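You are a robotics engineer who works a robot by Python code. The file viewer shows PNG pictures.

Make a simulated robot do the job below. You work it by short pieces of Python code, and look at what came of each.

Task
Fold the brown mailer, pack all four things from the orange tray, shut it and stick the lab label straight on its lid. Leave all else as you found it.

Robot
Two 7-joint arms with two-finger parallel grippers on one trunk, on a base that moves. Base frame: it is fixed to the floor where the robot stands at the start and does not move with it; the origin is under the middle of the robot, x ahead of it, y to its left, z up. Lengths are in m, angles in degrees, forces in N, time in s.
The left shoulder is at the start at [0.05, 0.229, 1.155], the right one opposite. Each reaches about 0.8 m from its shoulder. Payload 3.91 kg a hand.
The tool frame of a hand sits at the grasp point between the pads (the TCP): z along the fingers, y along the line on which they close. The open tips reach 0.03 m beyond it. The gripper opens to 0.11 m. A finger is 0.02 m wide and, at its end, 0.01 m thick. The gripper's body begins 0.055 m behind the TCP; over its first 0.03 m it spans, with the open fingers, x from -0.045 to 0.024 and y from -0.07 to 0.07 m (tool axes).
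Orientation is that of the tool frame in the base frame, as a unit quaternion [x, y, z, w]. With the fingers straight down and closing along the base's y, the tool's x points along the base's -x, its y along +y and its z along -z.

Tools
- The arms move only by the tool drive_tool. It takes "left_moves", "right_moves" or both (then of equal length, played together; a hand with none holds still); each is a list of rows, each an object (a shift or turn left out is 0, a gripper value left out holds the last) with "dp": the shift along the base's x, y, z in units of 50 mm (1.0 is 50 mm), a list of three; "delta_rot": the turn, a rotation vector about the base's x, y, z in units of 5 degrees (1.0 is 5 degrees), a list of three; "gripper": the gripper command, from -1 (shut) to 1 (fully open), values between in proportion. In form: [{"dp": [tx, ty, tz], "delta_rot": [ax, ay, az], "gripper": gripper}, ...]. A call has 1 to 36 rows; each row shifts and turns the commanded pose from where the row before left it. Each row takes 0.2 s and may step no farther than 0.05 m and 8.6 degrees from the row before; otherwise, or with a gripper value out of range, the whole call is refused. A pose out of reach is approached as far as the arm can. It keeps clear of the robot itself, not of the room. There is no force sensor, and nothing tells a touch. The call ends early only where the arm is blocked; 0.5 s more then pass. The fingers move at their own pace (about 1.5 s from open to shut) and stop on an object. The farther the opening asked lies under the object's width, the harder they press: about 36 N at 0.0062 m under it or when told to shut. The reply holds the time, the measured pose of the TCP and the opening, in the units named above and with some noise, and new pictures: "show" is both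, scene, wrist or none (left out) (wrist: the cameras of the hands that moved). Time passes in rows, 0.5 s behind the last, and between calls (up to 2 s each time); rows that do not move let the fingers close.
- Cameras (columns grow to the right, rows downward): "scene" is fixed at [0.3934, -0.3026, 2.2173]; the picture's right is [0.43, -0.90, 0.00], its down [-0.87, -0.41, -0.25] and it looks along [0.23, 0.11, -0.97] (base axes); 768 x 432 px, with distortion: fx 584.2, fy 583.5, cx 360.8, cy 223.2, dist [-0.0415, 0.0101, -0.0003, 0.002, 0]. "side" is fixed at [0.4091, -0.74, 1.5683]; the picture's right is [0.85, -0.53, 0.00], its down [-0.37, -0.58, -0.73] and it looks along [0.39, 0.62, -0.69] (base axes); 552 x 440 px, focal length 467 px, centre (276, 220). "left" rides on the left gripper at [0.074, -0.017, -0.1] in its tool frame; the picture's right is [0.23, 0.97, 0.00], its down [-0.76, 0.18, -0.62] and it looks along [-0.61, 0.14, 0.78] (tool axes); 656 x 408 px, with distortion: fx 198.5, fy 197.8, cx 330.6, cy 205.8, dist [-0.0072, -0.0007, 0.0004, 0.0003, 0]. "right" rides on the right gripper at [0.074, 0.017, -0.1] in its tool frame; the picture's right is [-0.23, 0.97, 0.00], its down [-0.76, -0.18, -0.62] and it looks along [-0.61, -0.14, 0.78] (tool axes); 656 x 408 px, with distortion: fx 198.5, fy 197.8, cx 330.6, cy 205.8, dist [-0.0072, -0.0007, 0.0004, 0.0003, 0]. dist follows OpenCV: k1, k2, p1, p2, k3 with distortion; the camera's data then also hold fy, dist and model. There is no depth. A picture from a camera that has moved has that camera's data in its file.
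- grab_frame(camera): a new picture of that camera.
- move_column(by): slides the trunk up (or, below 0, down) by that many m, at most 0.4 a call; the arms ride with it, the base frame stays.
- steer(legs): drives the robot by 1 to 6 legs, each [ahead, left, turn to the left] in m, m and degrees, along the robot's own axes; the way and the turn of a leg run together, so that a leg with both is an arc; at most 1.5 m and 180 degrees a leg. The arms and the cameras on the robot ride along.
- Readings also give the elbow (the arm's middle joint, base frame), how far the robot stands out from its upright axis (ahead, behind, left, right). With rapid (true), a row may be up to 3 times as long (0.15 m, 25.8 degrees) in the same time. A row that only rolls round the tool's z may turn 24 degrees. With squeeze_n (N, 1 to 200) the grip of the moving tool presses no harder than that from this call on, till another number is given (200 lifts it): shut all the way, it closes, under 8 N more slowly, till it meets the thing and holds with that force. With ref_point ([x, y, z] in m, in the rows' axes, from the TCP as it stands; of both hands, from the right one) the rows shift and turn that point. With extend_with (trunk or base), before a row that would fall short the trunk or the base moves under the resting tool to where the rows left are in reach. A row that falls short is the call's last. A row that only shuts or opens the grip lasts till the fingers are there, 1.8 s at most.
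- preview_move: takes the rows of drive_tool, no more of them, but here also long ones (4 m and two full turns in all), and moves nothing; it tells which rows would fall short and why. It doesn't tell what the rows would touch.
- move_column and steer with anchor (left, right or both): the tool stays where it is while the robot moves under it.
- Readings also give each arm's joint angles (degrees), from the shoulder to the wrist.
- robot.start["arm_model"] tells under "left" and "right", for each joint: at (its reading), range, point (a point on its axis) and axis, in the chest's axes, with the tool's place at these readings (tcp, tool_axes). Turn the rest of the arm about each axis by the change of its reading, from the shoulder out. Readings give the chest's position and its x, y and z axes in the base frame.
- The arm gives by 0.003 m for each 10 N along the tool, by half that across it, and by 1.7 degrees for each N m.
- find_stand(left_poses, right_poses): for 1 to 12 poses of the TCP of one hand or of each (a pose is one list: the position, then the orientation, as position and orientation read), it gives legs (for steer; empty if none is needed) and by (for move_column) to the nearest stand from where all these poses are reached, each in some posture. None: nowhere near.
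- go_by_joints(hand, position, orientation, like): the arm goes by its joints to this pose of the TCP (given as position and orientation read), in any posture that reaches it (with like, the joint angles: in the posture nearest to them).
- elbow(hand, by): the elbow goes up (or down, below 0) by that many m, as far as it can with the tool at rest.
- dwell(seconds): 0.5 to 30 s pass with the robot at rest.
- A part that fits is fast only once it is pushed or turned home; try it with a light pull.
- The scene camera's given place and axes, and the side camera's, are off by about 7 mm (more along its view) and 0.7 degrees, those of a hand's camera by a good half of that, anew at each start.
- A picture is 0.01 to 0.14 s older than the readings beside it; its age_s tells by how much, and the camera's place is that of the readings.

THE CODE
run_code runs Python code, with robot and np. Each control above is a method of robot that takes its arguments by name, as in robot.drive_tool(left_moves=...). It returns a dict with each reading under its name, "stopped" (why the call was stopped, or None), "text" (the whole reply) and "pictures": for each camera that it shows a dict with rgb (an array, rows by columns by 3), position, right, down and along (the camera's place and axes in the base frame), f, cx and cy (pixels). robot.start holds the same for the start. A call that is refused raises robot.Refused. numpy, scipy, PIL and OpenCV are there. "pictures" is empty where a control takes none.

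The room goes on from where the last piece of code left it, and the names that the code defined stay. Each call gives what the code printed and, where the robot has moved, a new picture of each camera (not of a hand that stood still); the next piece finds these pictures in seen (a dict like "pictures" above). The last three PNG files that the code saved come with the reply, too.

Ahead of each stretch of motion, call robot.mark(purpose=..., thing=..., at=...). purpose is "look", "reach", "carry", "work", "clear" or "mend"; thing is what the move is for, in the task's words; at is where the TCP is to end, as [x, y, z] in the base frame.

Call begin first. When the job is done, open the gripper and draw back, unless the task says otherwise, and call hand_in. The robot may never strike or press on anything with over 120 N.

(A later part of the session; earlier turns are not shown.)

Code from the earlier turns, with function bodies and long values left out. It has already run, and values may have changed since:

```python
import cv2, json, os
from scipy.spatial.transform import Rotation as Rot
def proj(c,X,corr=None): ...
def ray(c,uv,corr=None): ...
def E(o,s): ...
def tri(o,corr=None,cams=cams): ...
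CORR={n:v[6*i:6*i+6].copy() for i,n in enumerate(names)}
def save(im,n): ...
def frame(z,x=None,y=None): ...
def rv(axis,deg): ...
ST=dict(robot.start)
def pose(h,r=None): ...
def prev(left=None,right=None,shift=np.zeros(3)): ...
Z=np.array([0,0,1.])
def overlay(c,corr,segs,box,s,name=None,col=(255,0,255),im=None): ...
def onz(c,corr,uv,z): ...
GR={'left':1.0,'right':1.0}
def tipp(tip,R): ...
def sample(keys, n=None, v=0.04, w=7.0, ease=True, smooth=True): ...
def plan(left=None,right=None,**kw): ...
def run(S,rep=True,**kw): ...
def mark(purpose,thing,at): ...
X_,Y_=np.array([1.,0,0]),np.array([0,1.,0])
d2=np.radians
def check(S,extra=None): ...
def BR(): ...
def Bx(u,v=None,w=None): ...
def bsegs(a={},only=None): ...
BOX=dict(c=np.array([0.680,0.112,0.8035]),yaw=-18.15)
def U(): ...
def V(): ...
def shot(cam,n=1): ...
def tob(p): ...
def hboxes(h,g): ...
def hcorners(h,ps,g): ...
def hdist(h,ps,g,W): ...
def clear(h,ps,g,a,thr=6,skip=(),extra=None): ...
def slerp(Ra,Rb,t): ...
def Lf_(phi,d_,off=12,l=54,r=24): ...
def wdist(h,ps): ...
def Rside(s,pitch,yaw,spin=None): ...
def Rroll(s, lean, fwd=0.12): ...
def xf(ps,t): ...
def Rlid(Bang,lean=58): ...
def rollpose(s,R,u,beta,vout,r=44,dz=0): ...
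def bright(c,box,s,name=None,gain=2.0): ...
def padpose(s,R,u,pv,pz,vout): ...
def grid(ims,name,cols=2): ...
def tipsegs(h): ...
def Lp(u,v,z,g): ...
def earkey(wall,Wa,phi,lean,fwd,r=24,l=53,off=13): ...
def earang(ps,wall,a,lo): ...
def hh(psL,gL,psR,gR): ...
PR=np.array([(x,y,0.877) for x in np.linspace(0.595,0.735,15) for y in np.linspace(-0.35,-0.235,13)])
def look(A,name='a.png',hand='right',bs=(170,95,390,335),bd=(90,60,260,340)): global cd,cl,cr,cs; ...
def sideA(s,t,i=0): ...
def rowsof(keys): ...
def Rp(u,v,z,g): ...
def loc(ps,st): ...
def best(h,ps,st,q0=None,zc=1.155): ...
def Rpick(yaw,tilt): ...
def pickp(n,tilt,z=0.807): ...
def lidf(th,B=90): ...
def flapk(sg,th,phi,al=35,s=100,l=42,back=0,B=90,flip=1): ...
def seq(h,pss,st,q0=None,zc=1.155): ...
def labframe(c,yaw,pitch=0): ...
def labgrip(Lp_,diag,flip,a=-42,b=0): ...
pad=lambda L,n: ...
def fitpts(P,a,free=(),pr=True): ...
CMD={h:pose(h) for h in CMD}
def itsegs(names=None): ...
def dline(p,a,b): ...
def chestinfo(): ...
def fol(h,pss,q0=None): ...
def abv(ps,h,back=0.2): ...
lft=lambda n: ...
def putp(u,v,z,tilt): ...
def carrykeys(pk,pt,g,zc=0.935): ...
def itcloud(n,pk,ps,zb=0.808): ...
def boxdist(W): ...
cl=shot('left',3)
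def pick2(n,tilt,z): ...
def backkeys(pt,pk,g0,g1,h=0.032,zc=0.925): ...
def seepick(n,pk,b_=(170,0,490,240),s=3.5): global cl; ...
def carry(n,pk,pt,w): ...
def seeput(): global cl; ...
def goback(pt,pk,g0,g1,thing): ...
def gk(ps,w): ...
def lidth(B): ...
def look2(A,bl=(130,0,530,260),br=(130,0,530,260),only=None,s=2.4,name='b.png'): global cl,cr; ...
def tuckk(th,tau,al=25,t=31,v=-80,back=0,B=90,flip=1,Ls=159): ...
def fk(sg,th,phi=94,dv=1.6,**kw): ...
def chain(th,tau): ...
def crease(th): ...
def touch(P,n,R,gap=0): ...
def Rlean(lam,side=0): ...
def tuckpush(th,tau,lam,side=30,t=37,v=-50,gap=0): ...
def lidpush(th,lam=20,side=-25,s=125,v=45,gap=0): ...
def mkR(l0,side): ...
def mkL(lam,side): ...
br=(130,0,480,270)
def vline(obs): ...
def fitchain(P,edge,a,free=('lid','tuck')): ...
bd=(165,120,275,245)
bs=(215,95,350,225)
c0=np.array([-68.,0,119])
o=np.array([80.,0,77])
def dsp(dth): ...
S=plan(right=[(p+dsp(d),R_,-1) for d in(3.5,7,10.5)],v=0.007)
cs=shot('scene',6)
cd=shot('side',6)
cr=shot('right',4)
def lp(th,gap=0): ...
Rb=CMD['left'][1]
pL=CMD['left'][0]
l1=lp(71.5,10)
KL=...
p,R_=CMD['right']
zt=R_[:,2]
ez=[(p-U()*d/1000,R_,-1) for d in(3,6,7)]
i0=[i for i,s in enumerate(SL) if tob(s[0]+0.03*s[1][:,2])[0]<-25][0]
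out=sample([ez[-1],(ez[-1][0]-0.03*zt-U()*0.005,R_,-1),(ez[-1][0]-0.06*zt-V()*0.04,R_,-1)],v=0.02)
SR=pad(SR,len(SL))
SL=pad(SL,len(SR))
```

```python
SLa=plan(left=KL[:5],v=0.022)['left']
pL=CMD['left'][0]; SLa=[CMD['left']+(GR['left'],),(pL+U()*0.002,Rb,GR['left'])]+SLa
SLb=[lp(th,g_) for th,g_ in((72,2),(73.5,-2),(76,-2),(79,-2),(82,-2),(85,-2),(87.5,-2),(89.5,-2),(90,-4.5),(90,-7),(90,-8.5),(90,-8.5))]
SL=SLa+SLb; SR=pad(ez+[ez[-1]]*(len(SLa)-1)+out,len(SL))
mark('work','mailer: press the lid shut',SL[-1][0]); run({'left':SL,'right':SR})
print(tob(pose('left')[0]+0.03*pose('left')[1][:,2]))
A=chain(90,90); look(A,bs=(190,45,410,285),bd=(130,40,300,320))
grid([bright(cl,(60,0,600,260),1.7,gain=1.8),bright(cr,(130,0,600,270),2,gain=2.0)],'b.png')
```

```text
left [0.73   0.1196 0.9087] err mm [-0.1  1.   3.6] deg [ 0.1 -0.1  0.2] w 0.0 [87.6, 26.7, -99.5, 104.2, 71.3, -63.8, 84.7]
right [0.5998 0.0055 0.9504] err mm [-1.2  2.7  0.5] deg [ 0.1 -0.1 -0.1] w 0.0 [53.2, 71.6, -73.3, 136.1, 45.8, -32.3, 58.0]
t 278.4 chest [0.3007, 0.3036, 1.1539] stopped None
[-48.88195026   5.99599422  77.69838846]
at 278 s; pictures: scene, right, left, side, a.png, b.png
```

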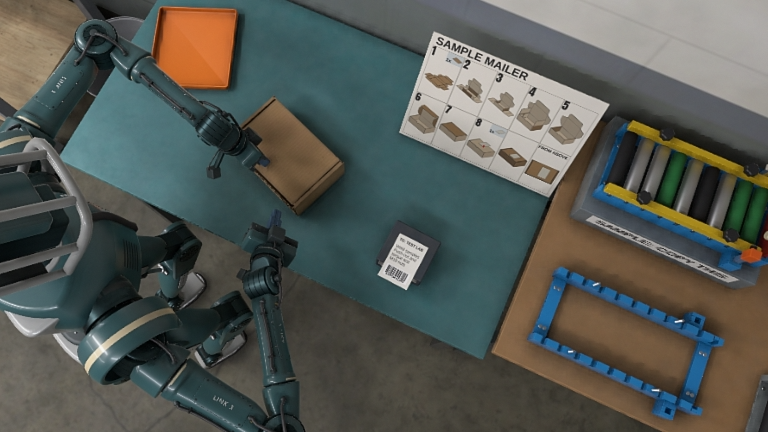

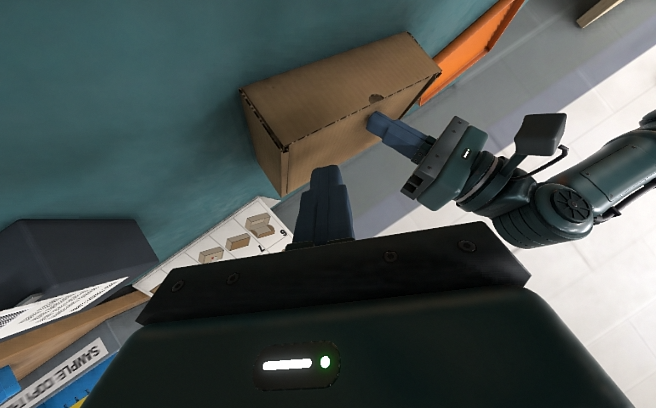

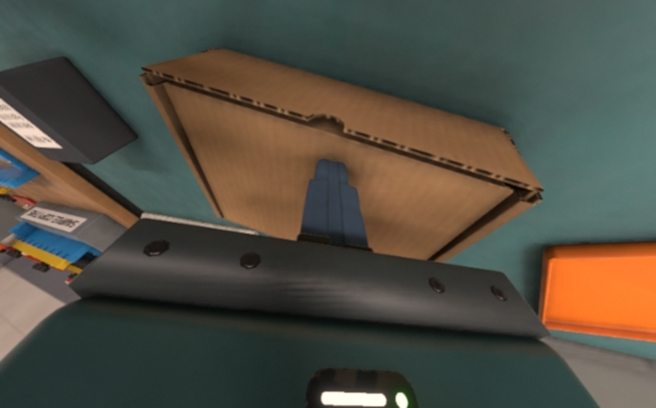

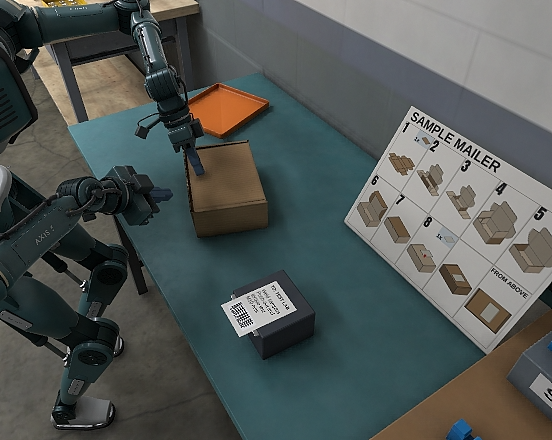

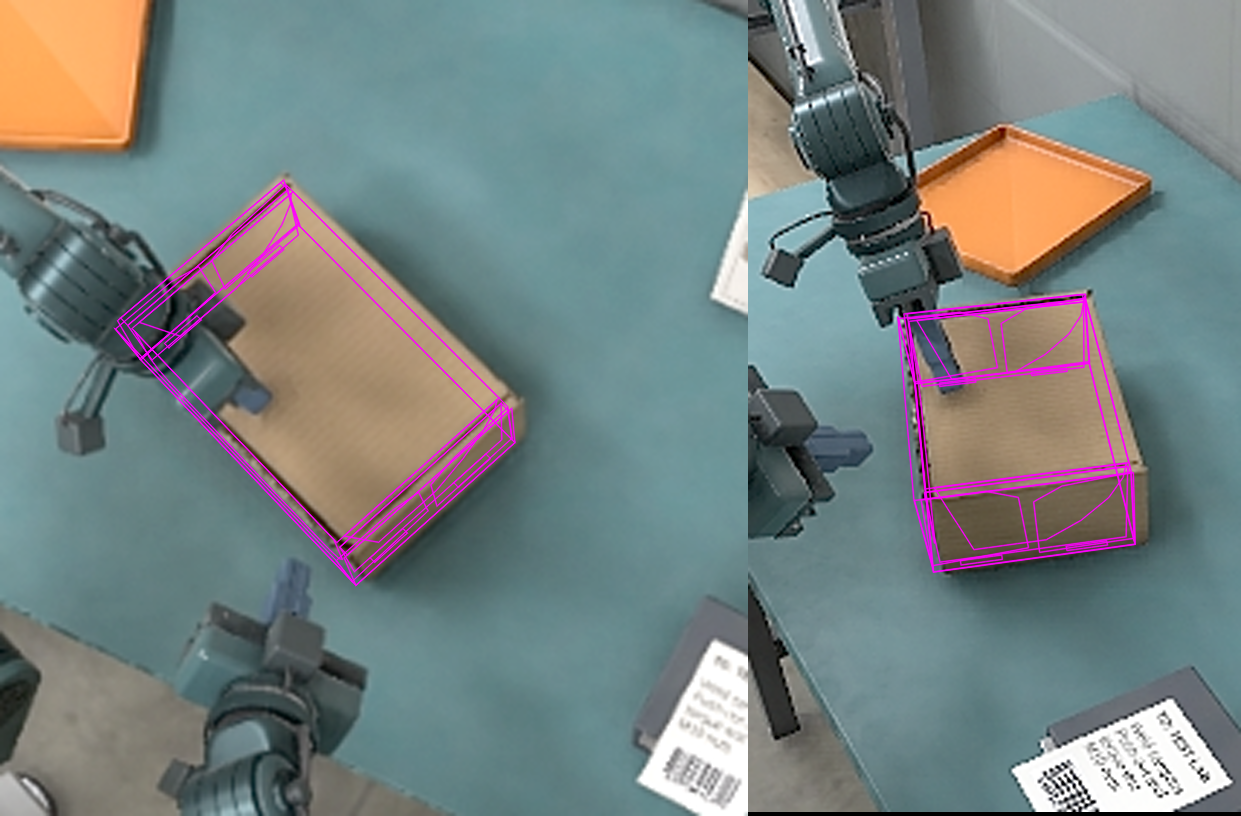

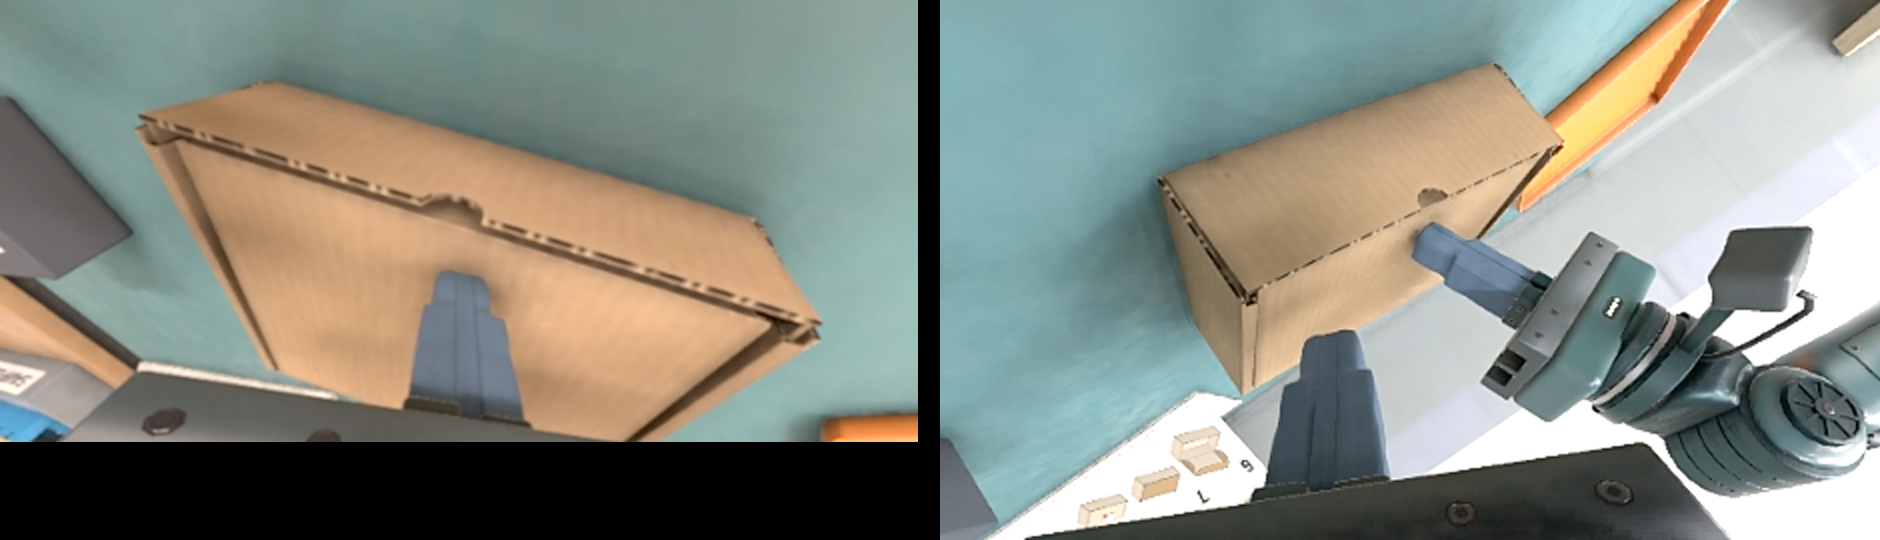

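```python
cs=shot('scene',10); cd=shot('side',10); cr=shot('right',6)
bs=(368,212,448,297); bd=(212,262,322,365)
grid([bright(cs,bs,11,gain=1.5),bright(cd,bd,9,gain=1.6)],'a.png')
save(bright(cr,(0,200,180,360),6,gain=2.2),'b.png')
```

```text
at 278 s; pictures: a.png, b.png
```

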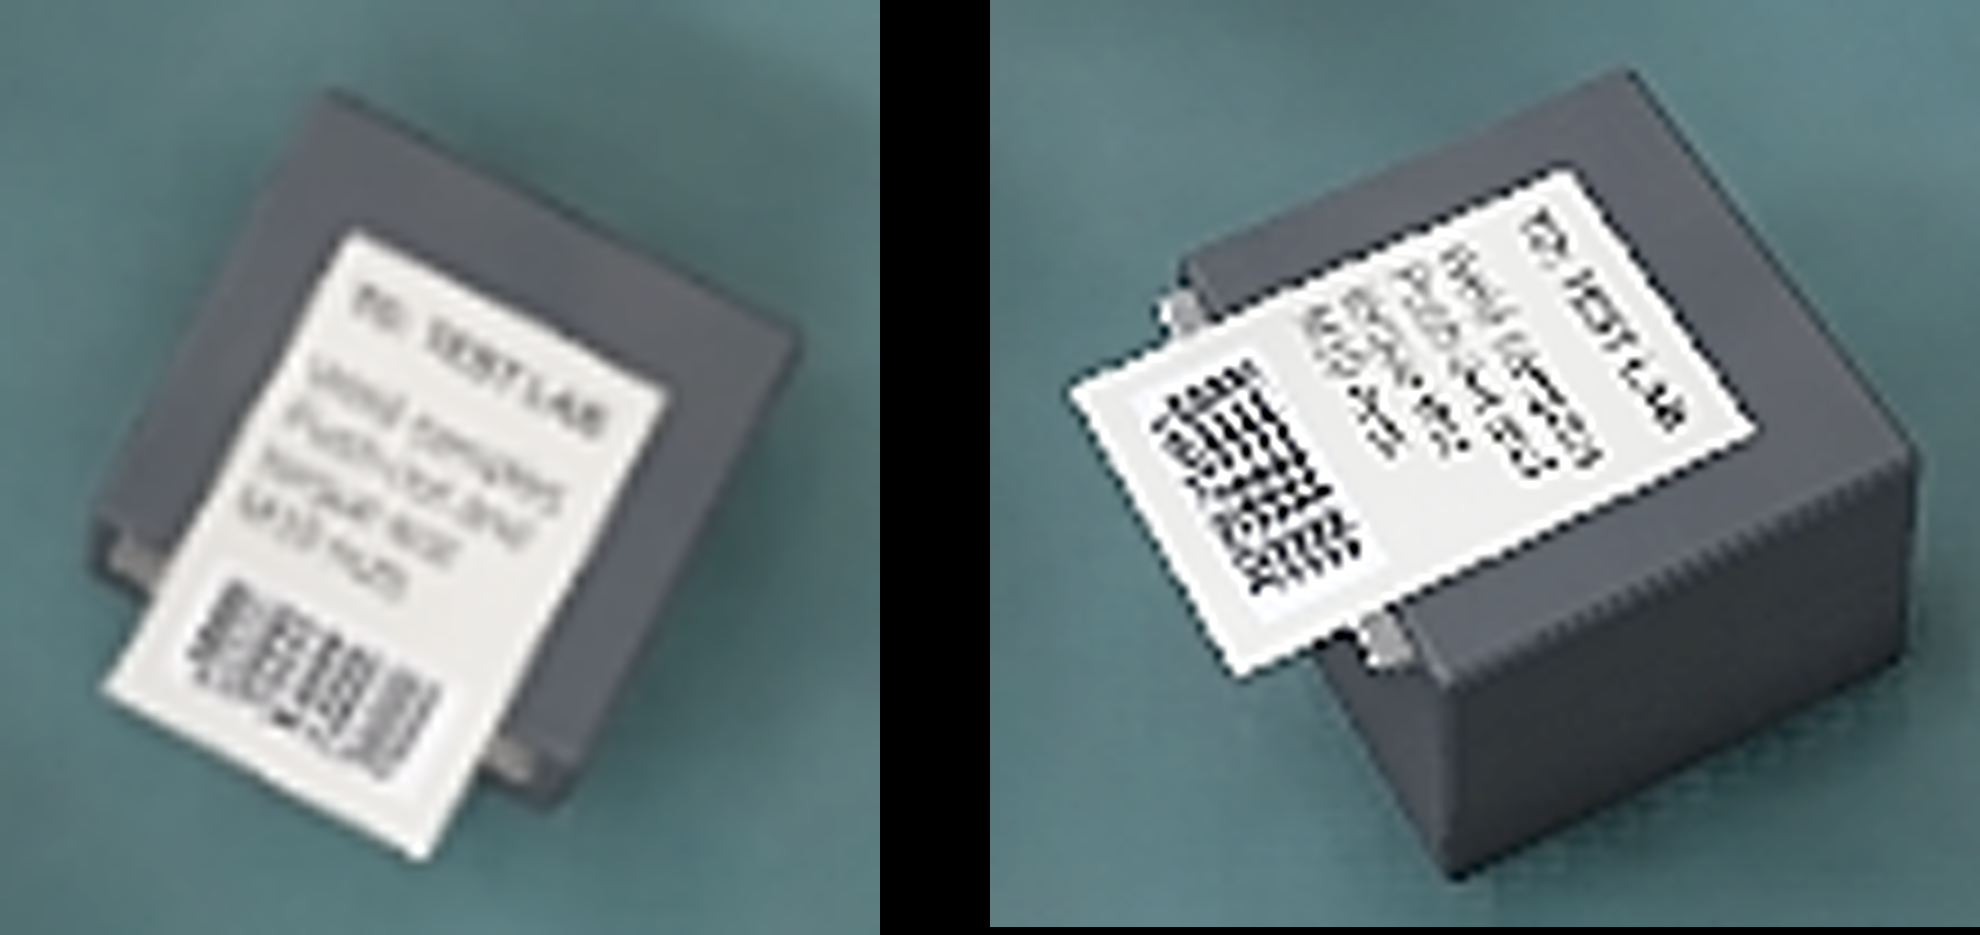

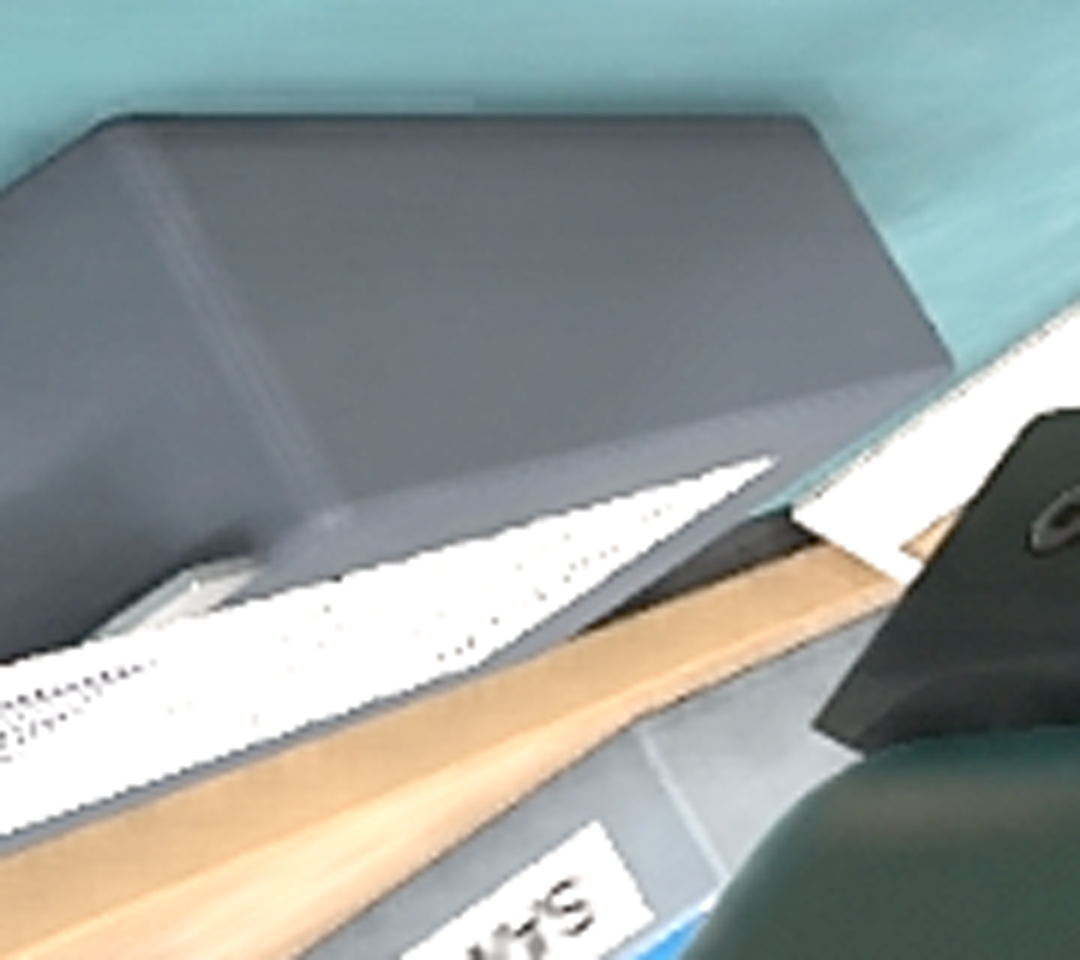

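```python
es=E(bs[:2],11); ed0=E(bd[:2],9); ed=lambda x,y:ed0(x-990,y); cams2={'scene':cs,'side':cd}
LC=np.array([tri({'scene':es(*a),'side':ed(*b)},CORR,cams2) for a,b in[((352,228),(1567,163)),((668,392),(1760,430)),((425,865),(1237,680)),((100,688),(1063,388))]]); print(LC.round(4))
zl=LC[:,2].mean(); LC=np.array([onz(cs,CORR['scene'],es(*a),zl) for a in[(352,228),(668,392),(425,865),(100,688)]])
e1_=(LC[0]-LC[3]+LC[1]-LC[2])/2; e2_=(LC[0]-LC[1]+LC[3]-LC[2])/2; lc=LC.mean(0); lyaw=(np.degrees(np.arctan2(e1_[1],e1_[0]))*0.6+(np.degrees(np.arctan2(e2_[1],e2_[0]))-90)*0.4)
print(lc.round(4),np.linalg.norm(e1_),np.linalg.norm(e2_),lyaw,np.degrees(np.arctan2(e1_[1],e1_[0])))
tol=lambda p:(rv(Z,-lyaw)@(p-lc)*1000).round(1)
for nm,a,b in[('lip L',(105,565),(1158,305)),('lip R',(520,787),(1378,668)),('top FL',(95,515),(1180,260)),('top FR',(575,765),(1452,683)),('top BR',(803,340),(1920,455))]: print(nm,tol(tri({'scene':es(*a),'side':ed(*b)},CORR,cams2)))
e6=E((0,200),6); print('right cam',proj(cr,LC[:2],CORR['right']).round(1),e6(780,457),e6(475,668))
print(tri({'scene':es(352,228),'right':e6(780,457)},CORR,{'scene':cs,'right':cr}).round(4))
grid([bright(cs,(455,115,575,200),7,gain=1.3),bright(cd,(420,215,552,350),5,gain=1.3)],'c.png')
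```

```text
[[ 0.7136 -0.2597  0.8791]
 [ 0.7099 -0.336   0.8768]
 [ 0.5945 -0.3298  0.8766]
 [ 0.5993 -0.2517  0.8758]]
[ 0.6543 -0.2943  0.8771] 0.11504830291110786 0.07724016530359698 -3.5685271388891717 -3.4757798095885963
lip L [-32.3  50.7  -4.1]
lip R [-32.9 -49.3  -1.3]
top FL [-24.   57.5  -2.1]
top FR [-22.2 -57.5  -3.7]
top BR [ 82.4 -58.7  -0.2]
right cam [[129.8 276.1]
 [ 79.5 310.2]] (130.0, 276.1666666666667) (79.16666666666667, 311.3333333333333)
[ 0.714  -0.2595  0.8773]
at 278 s; pictures: c.png
```

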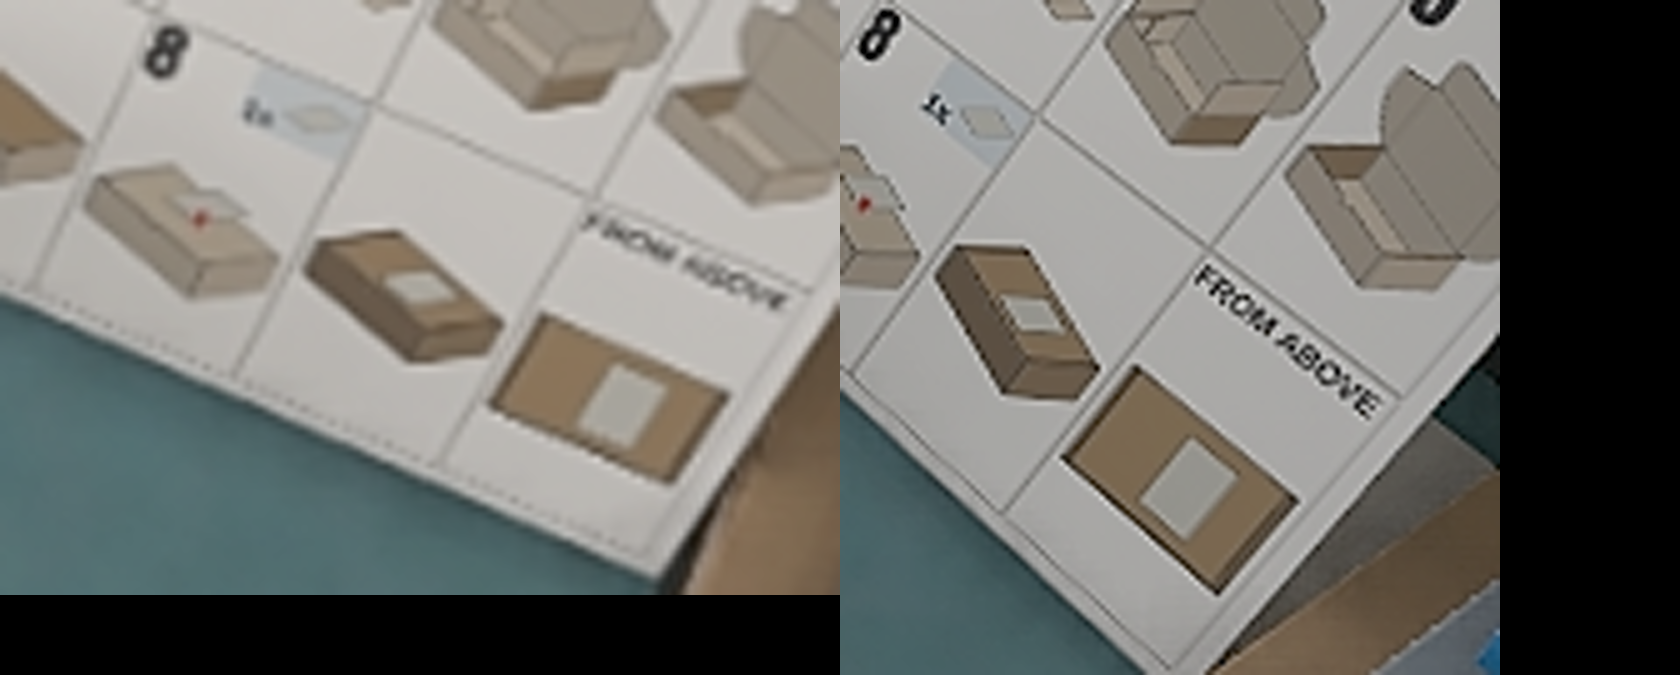

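```python
def rect(c,quad,name,W=750,H=500,m=120):
    Hm=cv2.getPerspectiveTransform(np.float32([(m,m),(m+W,m),(m+W,m+H),(m,m+H)]),np.float32(quad)-0.5)
    im=cv2.warpPerspective(c['rgb'],Hm,(W+2*m,H+2*m),flags=cv2.INTER_CUBIC|cv2.WARP_INVERSE_MAP); im=np.clip(im*1.6,0,255).astype(np.uint8)
    cv2.line(im,(m+W//2,0),(m+W//2,H+2*m),(255,0,255),1); cv2.line(im,(0,m+H//2),(W+2*m,m+H//2),(255,0,255),1); return im
ea=E((455,115),7); eb0=E((420,215),5); eb=lambda x,y:eb0(x-840,y)
grid([rect(cs,[ea(540,312),ea(728,397),ea(677,485),ea(488,403)],''),rect(cd,[eb(1137,365),eb(1300,500),eb(1220,595),eb(1060,458)],'')],'a.png')
```

```text
at 278 s; pictures: a.png
```

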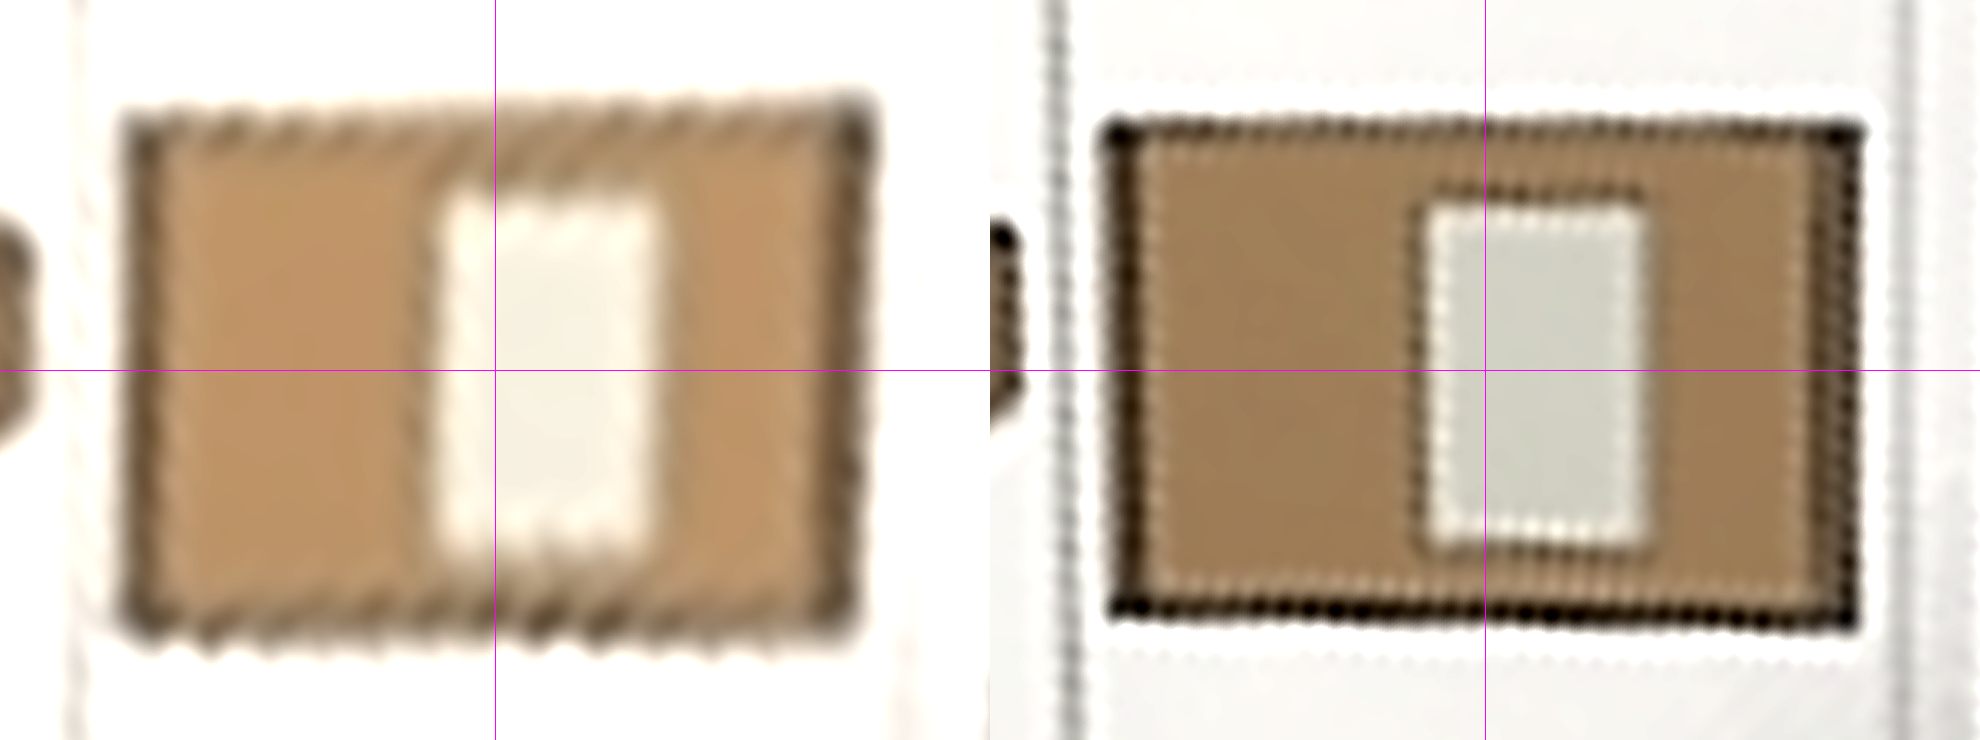

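```python
es=E((190,45),3.4); ed=E((130,40),2.9)
PF=[('side',cd,(82,-125.5,-3),ed(1148-748,541)),('side',cd,(-82,-125.5,-3),ed(944-748,572)),('scene',cs,(-82,-125.5,-3),es(366,582)),('scene',cs,(82,-125.5,-3),es(526,430)),('scene',cs,(82,126,77),es(286,174)),('side',cd,(82,126,77),ed(1090-748,290))]
fitpts(PF,A); BOX['c']=BOX['c']+[-0.0015,0,0]
print(ST['right_joint angles'])
def labgrip(Lp_,diag,flip,a=-38,b=0,back=0):
    c,Rl=Lp_; z=Rl@np.array([np.cos(d2(diag)),np.sin(d2(diag)),0]); y=Rl[:,2]*flip
    return tipp(c+Rl@np.array([a,b,0])/1000-z*back/1000,frame(z,y=y))
def interp(a,b,n): return [(a[0]+(b[0]-a[0])*t,slerp(a[1],b[1],t)) for t in np.linspace(0,1,n+1)[1:]]
def putlab(pitch=9,v=-16,h=0,zl=77):
    Rl=rv(Z,BOX['yaw'])@rv(Y_,pitch); far=Bx(57.5,v,zl+h); return far-Rl[:,0]*0.0575,Rl
LF=labframe(lc,lyaw)
for diag in(-15,0,12,25):
    for fl in(1,-1):
        a=labgrip(LF,diag,fl); pre=labgrip(LF,diag,fl,back=55); b=labgrip(putlab(),diag,fl); bh=labgrip(putlab(h=45),diag,fl); ah=(a[0]+Z*0.05,a[1])
        ang=np.degrees(Rot.from_matrix(pre[1]@CMD['right'][1].T).magnitude())
        q,w1=fol('right',interp(CMD['right'],pre,20)+[a]); q2,w2=fol('right',[ah]+interp(ah,bh,14)+[b],q)
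        print(diag,fl,'turn %.0f'%ang,q,w1,q2,w2)
```

```text
{'c': array([0.78466402, 0.08524794, 0.803     ]), 'yaw': np.float64(-20.192507188292655)} {} [0.8 1.  0.6 1.1 1.1 0.1]
[53.2, 71.6, -73.3, 136.1, 45.8, -32.3, 58.0]
-15 1 turn 88 [-10.  50.  -8.  96.  62.  12.  76.] [9.197 0.   ] [  3.  -6. -47. 102. -70. -62. 150.] [15.744  0.   ]
-15 -1 turn 115 [ 15.  71. -53.  96. -85. -37.  64.] [7.693 0.   ] [ 13.   2. -57. 103. -63. -74. -24.] [20.336  0.   ]
0 1 turn 79 [ 20.  72. -56.  86.  57.  36. 103.] [9.654 0.   ] [  7.   8. -49. 111. 128.  54. -32.] [19.207  0.   ]
0 -1 turn 116 [  31.   74.  -71.   86. -117.  -39.  100.] [8.419 0.   ] [ 15.  14. -58. 111. -49. -62. -24.] [19.187  0.   ]
12 1 turn 74 [ 10.  20.  33.  75.  99. -70.   5.] [10.053  0.   ] [ -6.  -1. -30. 115. -26. -31. 112.] [19.743  0.   ]
12 -1 turn 119 [  54.   72.  -98.   75. -130.  -51.  118.] [8.708 0.   ] [ 22.  26. -64. 115. -39. -54. -18.] [19.738  0.   ]
25 1 turn 69 [ 18.  28.  26.  58. 106. -82.  -2.] [10.513  0.   ] [ -2.   7. -27. 115.   8. -28.  92.] [22.113  0.   ]
25 -1 turn 122 [ 16.  53. -19.  58. -23.  63. -19.] [9.076 0.   ] [ 21.  32. -58. 115. -29. -35. -22.] [22.108  0.   ]
at 278 s; pictures: none, as the robot has not moved
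```

```python
DG=12; GA=-40
a=labgrip(LF,DG,1,GA); pre=labgrip(LF,DG,1,GA,back=45); b=labgrip(putlab(),DG,1,GA); bh=labgrip(putlab(h=35),DG,1,GA); ah=(a[0]+Z*0.045-LF[1][:,0]*0.02,a[1])
p,R_=CMD['right']
KR=[gk(tipp([0.575,-0.12,0.93],slerp(R_,pre[1],0.45)),10),gk(tipp([0.55,-0.26,0.895],slerp(R_,pre[1],0.9)),22),gk(pre,22)]
SR=plan(right=KR,v=0.035,w=7)['right']; print(len(SR),fol('right',SR))
for s in SR:
    d=hdist('right',s[:2],0.022,PR); print(round(min(d.values())),round(hcorners('right',s[:2],0.022)[:,2].min(),3),end=' | ')
check({'right':SR},extra={'right':[a,ah]+interp(ah,bh,9)+[b]})
```

```text
13 (array([  3.,  24.,  34.,  77., 107., -70.,   4.]), array([0.   , 0.223]))
180 0.917 | 161 0.917 | 139 0.915 | 121 0.913 | 109 0.904 | 97 0.895 | 77 0.885 | 56 0.874 | 44 0.861 | 43 0.849 | 43 0.836 | 31 0.825 | 26 0.82 | 13 rows (every 1): every row is in reach
at 278 s; pictures: scene, side
```

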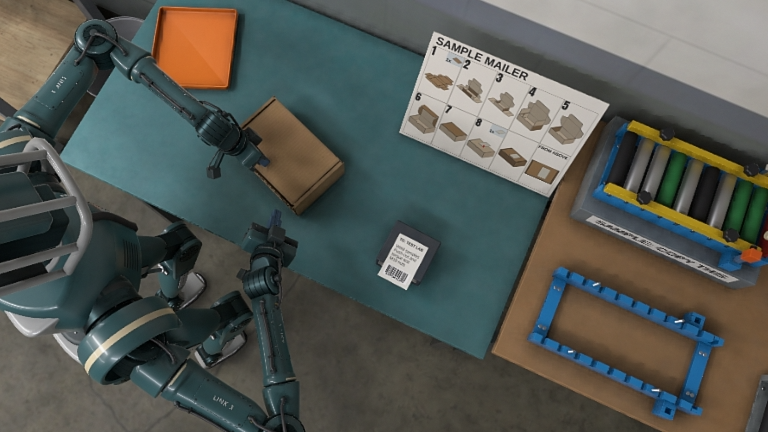

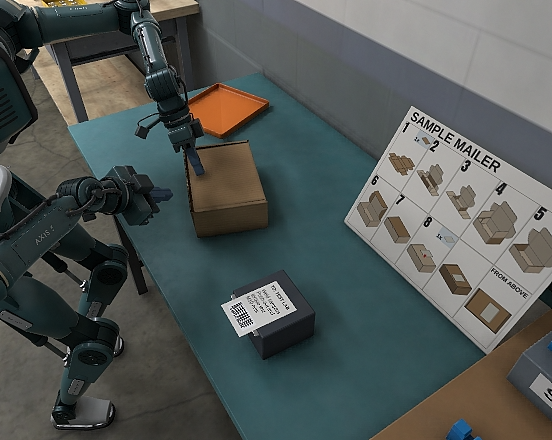

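```python
import inspect
for c in ['scene','side','left','right']:
    shot(c,1) if False else None
print(pre, a, ah, bh, b, sep='\n')
```

```text
(array([ 0.54022745, -0.30276492,  0.87708905]), array([[-0.14662642,  0.        ,  0.98919194],
       [ 0.98919194,  0.        ,  0.14662642],
       [ 0.        ,  1.        ,  0.        ]]))
(array([ 0.58474109, -0.29616673,  0.87708905]), array([[-0.14662642,  0.        ,  0.98919194],
       [ 0.98919194,  0.        ,  0.14662642],
       [ 0.        ,  1.        ,  0.        ]]))
(array([ 0.56477987, -0.29492188,  0.92208905]), array([[-0.14662642,  0.        ,  0.98919194],
       [ 0.98919194,  0.        ,  0.14662642],
       [ 0.        ,  1.        ,  0.        ]]))
(array([0.71187152, 0.08777428, 0.93484284]), array([[ 0.14490191,  0.14681972,  0.97849242],
       [ 0.98891132, -0.05399734, -0.13834268],
       [ 0.03252455,  0.98768834, -0.153016  ]]))
(array([0.71187152, 0.08777428, 0.89984284]), array([[ 0.14490191,  0.14681972,  0.97849242],
       [ 0.98891132, -0.05399734, -0.13834268],
       [ 0.03252455,  0.98768834, -0.153016  ]]))
at 278 s; pictures: none, as the robot has not moved
```

```python
cs=shot('scene',3); cd=shot('side',3)
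def lsegs(Lp):
    c,Rl=Lp; P=[c+Rl@np.array([sx*0.0575,sy*0.0385,0]) for sx,sy in[(1,1),(1,-1),(-1,-1),(-1,1)]]
    return [(P[i],P[(i+1)%4]) for i in range(4)]
im1=overlay(cs,CORR['scene'],lsegs(LF),(150,30,620,330),2.2,im=bright(cs,(150,30,620,330),2.2,gain=1.5))
im2=overlay(cd,CORR['side'],lsegs(LF),(0,0,552,440),1.6,im=bright(cd,(0,0,552,440),1.6,gain=1.5))
grid([im1,im2],'lb0.png',cols=2)
```

```text
at 278 s; pictures: none, as the robot has not moved
```

View lb0.png

```text
The path lb0.png is not an absolute path, it should start with `/`. Maybe you meant /lb0.png?
```

```python
import os
print(os.getcwd(), os.path.exists('lb0.png'))
grid([im1,im2],'lb0b.png',cols=2)
```

```text
/workdir/runs/start0 True
at 278 s; pictures: none, as the robot has not moved
```

View /workdir/runs/start0/lb0b.png

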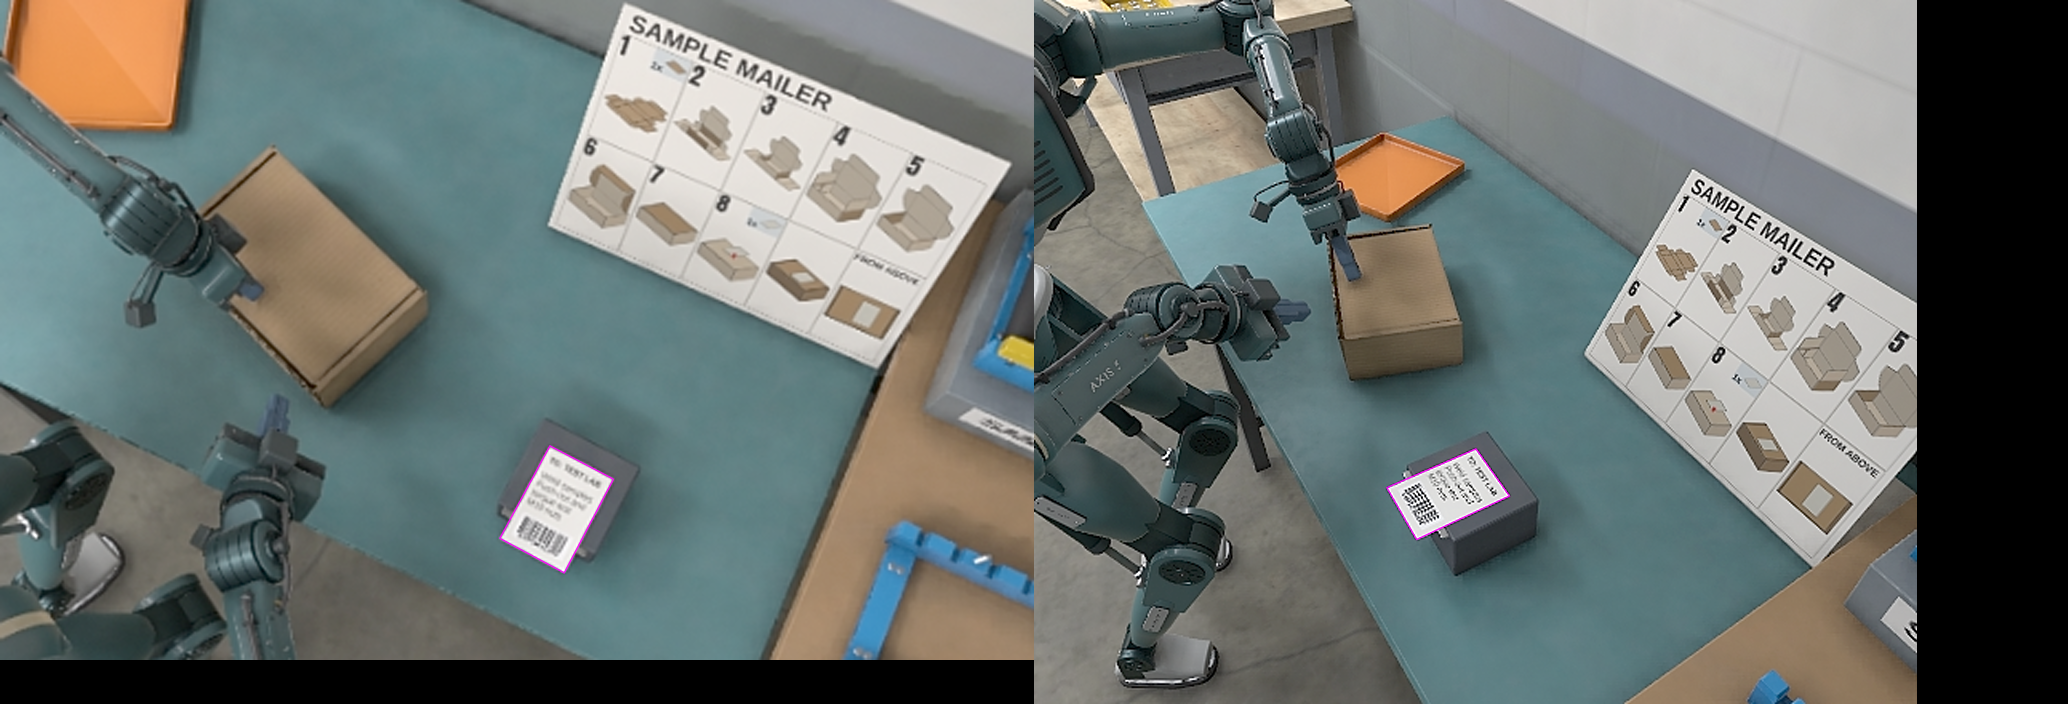

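```python
RL=Rlean(5,-15)
hov=tipp(Bx(42,10,150),RL)
k1=tipp(Bx(-46,7,100),Rlean(14,-15))
SL=plan(left=[k1+(-1,2.0),hov+(-1,)],n=13)['left']
print(len(SL),len(SR))
S={'left':SL,'right':SR}
check(S)
for i in [0,2,4,6]: print(hh(SL[i][:2],0,SR[i][:2],0.01))
pL=touch(np.array([45,-16,77.]),np.array([0,0,1.]),RL,-2)
print(hh(pL,0,b,0.0), hh(hov,0,bh,0))
print(prev(left=[hov,pL])['text'])
```

```text
13 13
13 rows (every 1): every row is in reach
('tip', 99)
('tip', 154)
('tip', 214)
('tip', 276)
('body', 57) ('tip', 73)
every row is in reach
at 278 s; pictures: scene, side
```

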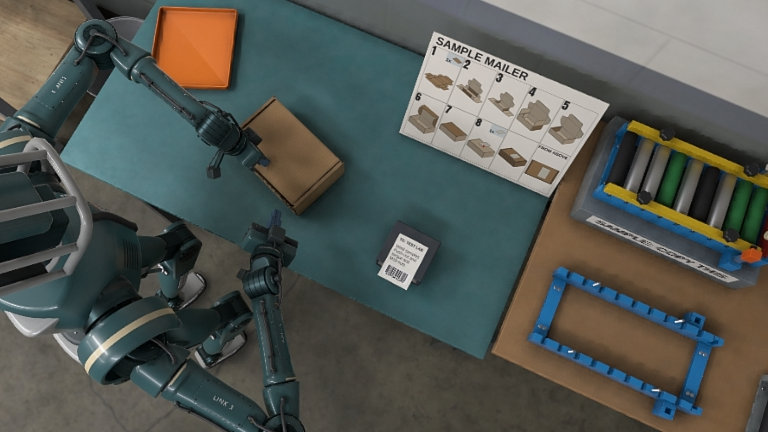

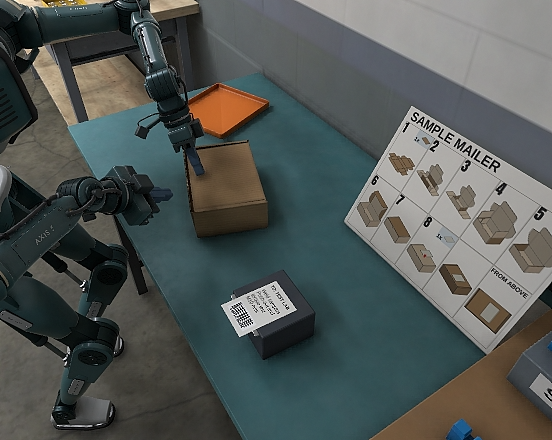

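```python
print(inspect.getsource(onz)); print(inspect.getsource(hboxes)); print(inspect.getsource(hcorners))
for uv in [(300,277),(400,321),(485,358)]:
    print(onz(cs,uv,0.803,CORR['scene']))
for nm,ps in [('pre',pre),('a',a)]:
    C=hcorners('right',ps,0.022); print(nm,type(C))
    if isinstance(C,dict):
        for k,v in C.items(): print(k,np.array(v).min(0).round(3),np.array(v).max(0).round(3))
    else:
        C=np.array(C); print(C.shape); 
        lo=C.reshape(-1,3); print(lo[np.argsort(lo[:,2])[:8]].round(3))
```

```text
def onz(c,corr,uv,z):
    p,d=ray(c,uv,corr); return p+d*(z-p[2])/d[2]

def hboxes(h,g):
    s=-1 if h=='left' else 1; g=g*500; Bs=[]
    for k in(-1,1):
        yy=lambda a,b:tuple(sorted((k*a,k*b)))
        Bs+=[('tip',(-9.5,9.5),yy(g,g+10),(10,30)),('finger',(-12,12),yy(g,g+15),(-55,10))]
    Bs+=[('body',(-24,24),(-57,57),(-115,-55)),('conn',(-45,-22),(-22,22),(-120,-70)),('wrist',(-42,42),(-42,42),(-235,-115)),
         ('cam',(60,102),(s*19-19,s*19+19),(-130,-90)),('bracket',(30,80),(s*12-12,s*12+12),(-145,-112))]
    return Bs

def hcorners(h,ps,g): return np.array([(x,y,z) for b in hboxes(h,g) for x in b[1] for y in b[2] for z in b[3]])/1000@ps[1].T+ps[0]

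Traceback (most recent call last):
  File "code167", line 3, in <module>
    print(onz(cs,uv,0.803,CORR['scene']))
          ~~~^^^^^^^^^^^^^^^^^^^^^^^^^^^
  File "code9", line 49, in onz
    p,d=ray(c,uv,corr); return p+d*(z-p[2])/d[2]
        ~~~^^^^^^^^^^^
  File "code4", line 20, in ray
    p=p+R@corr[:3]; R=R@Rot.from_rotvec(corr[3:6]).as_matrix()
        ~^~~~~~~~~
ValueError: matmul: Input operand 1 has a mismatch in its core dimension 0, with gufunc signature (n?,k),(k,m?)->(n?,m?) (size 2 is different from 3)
at 278 s; pictures: none, as the robot has not moved
```

```python
for uv in [(300,277),(400,321),(485,358)]:
    print(onz(cs,CORR['scene'],uv,0.803).round(3))
for nm,ps in [('pre',pre),('a',a)]:
    C=hcorners('right',ps,0.022); print(nm); print(C[np.argsort(C[:,2])[:6]].round(3))
    print(hdist('right',ps,0.022,PR))
```

```text
[ 0.526 -0.079  0.803]
[ 0.531 -0.346  0.803]
[ 0.536 -0.566  0.803]
pre
[[ 0.423 -0.296  0.82 ]
 [ 0.482 -0.287  0.82 ]
 [ 0.489 -0.335  0.82 ]
 [ 0.43  -0.343  0.82 ]
 [ 0.314 -0.379  0.835]
 [ 0.433 -0.361  0.835]]
{'tip': np.float64(26.38476986931512), 'finger': np.float64(44.505462762189126), 'body': np.float64(105.72512527232479), 'conn': np.float64(117.65979295713943), 'wrist': np.float64(162.75527557406474), 'cam': np.float64(152.61699162694697), 'bracket': np.float64(169.98713821484736)}
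a
[[ 0.467 -0.289  0.82 ]
 [ 0.527 -0.28   0.82 ]
 [ 0.534 -0.328  0.82 ]
 [ 0.475 -0.337  0.82 ]
 [ 0.358 -0.372  0.835]
 [ 0.477 -0.355  0.835]]
{'tip': np.float64(10.9109538041826), 'finger': np.float64(10.9109538041826), 'body': np.float64(61.21235725377224), 'conn': np.float64(72.91027374682287), 'wrist': np.float64(117.94643218982714), 'cam': np.float64(108.16364643610181), 'bracket': np.float64(125.44723403063179)}
at 278 s; pictures: none, as the robot has not moved
```

```python
mark('reach','lab label',pre[0])
run(S)
cs=shot('scene',3); cd=shot('side',3); cl=shot('left',3); cr=shot('right',3)
im=overlay(cr,CORR['right'],lsegs(LF)+tipsegs('right'),(128,40,528,340),3,im=bright(cr,(128,40,528,340),3,gain=1.4))
save(im,'lb1.png')
```

```text
left [0.8253 0.09   0.9844] err mm [-1.   1.7  2.5] deg [0.1 0.1 0.3] w 0.0 [91.8, 18.8, -90.7, 71.8, 95.4, -75.2, 57.5]
right [ 0.5396 -0.3029  0.8773] err mm [-0.6 -0.1  0.2] deg [0.2 0.2 0.1] w 0.022 [-6.4, 42.5, 13.0, 77.1, 138.4, -52.8, -8.7]
t 283.3 chest [0.2996, 0.3028, 1.1545] stopped None
at 283 s; pictures: scene, right, left, side, lb1.png
```

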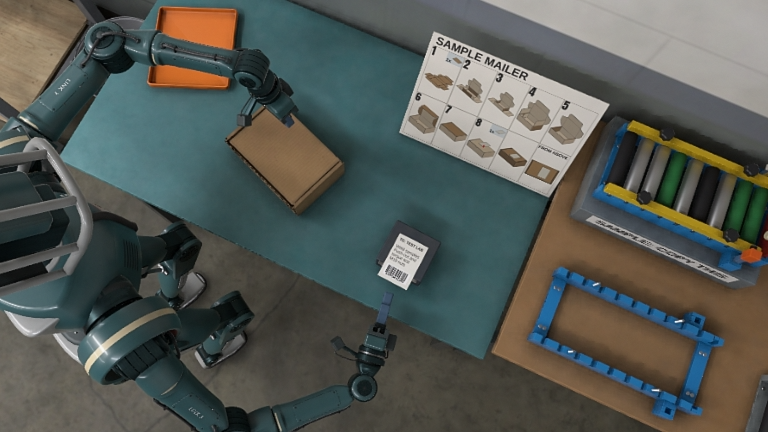

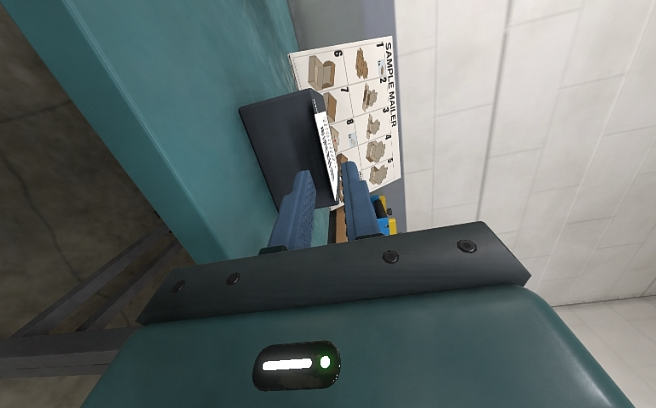

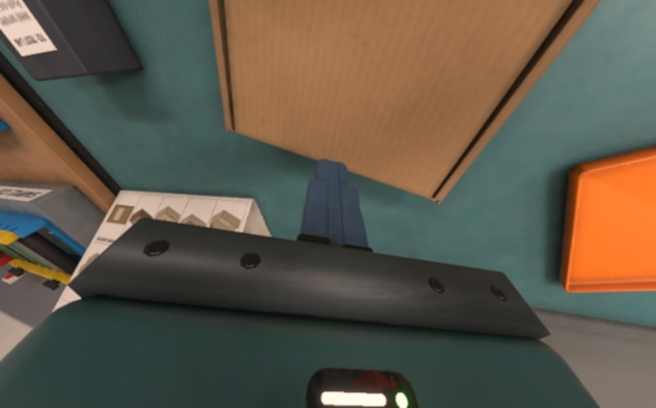

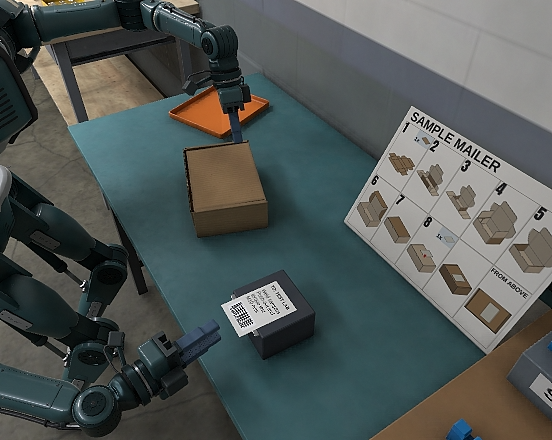

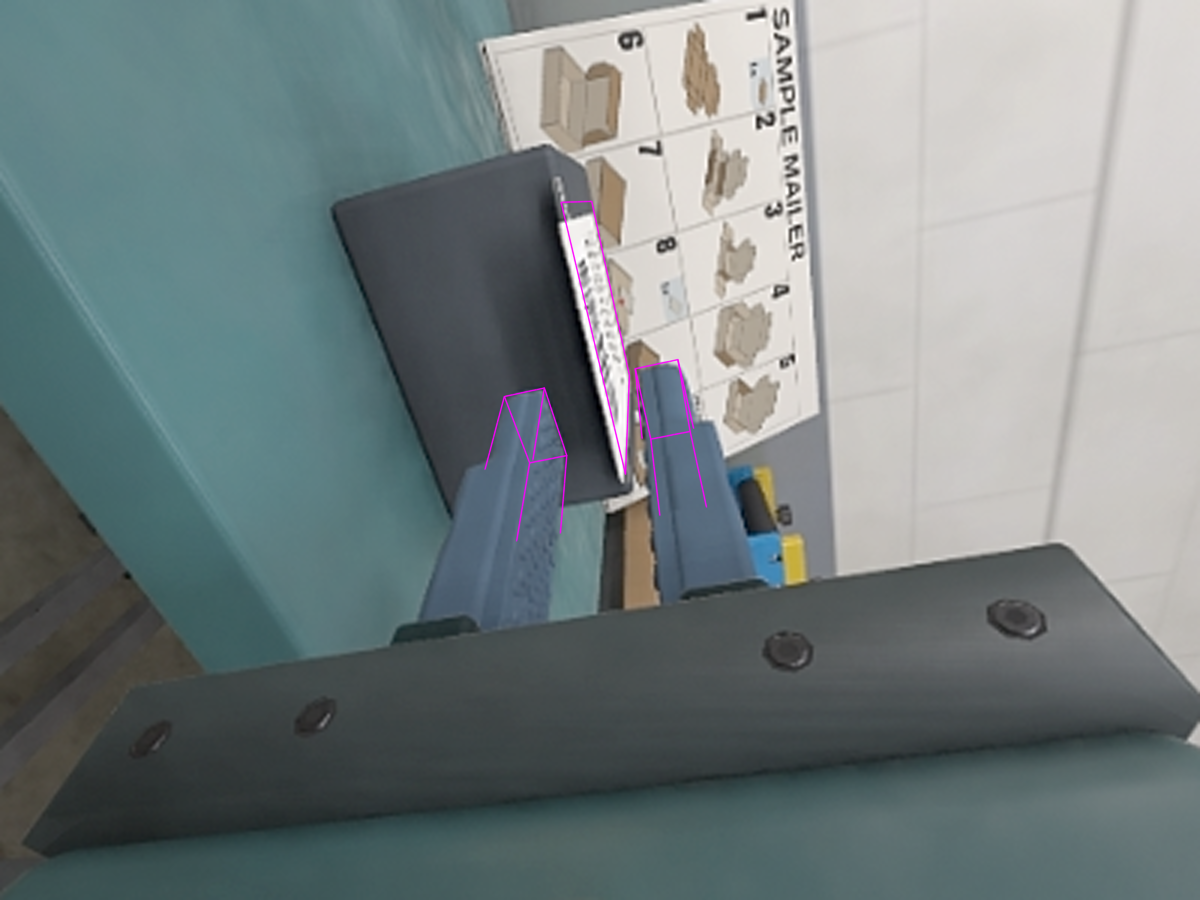

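```python
for nm,uv in [('nl',(313.7,113.7)),('nr',(335.3,201))]:
    p,d=ray(cr,uv,CORR['right']); pl=rv(Z,-lyaw)@(p-lc); dl=rv(Z,-lyaw)@d
    t=(-0.0575-pl[0])/dl[0]; print(nm,((pl+t*dl)*1000).round(1))
A=chain(90,90)
bs=(210,80,360,230); bd=(165,120,285,255)
im1=bright(cs,bs,6,gain=1.7); im2=bright(cd,bd,6.6,gain=1.7)
grid([im1,im2],'lb2.png')
im1=overlay(cs,CORR['scene'],bsegs(A),bs,6,im=im1.copy()); im2=overlay(cd,CORR['side'],bsegs(A),bd,6.6,im=im2.copy())
grid([im1,im2],'lb3.png')
save(bright(cr,(290,85,370,225),8,gain=1.4),'lb4.png')
```

```text
nl [-57.5  34.6  -2.1]
nr [-57.5 -41.2  -1.7]
at 283 s; pictures: lb2.png, lb3.png, lb4.png
```

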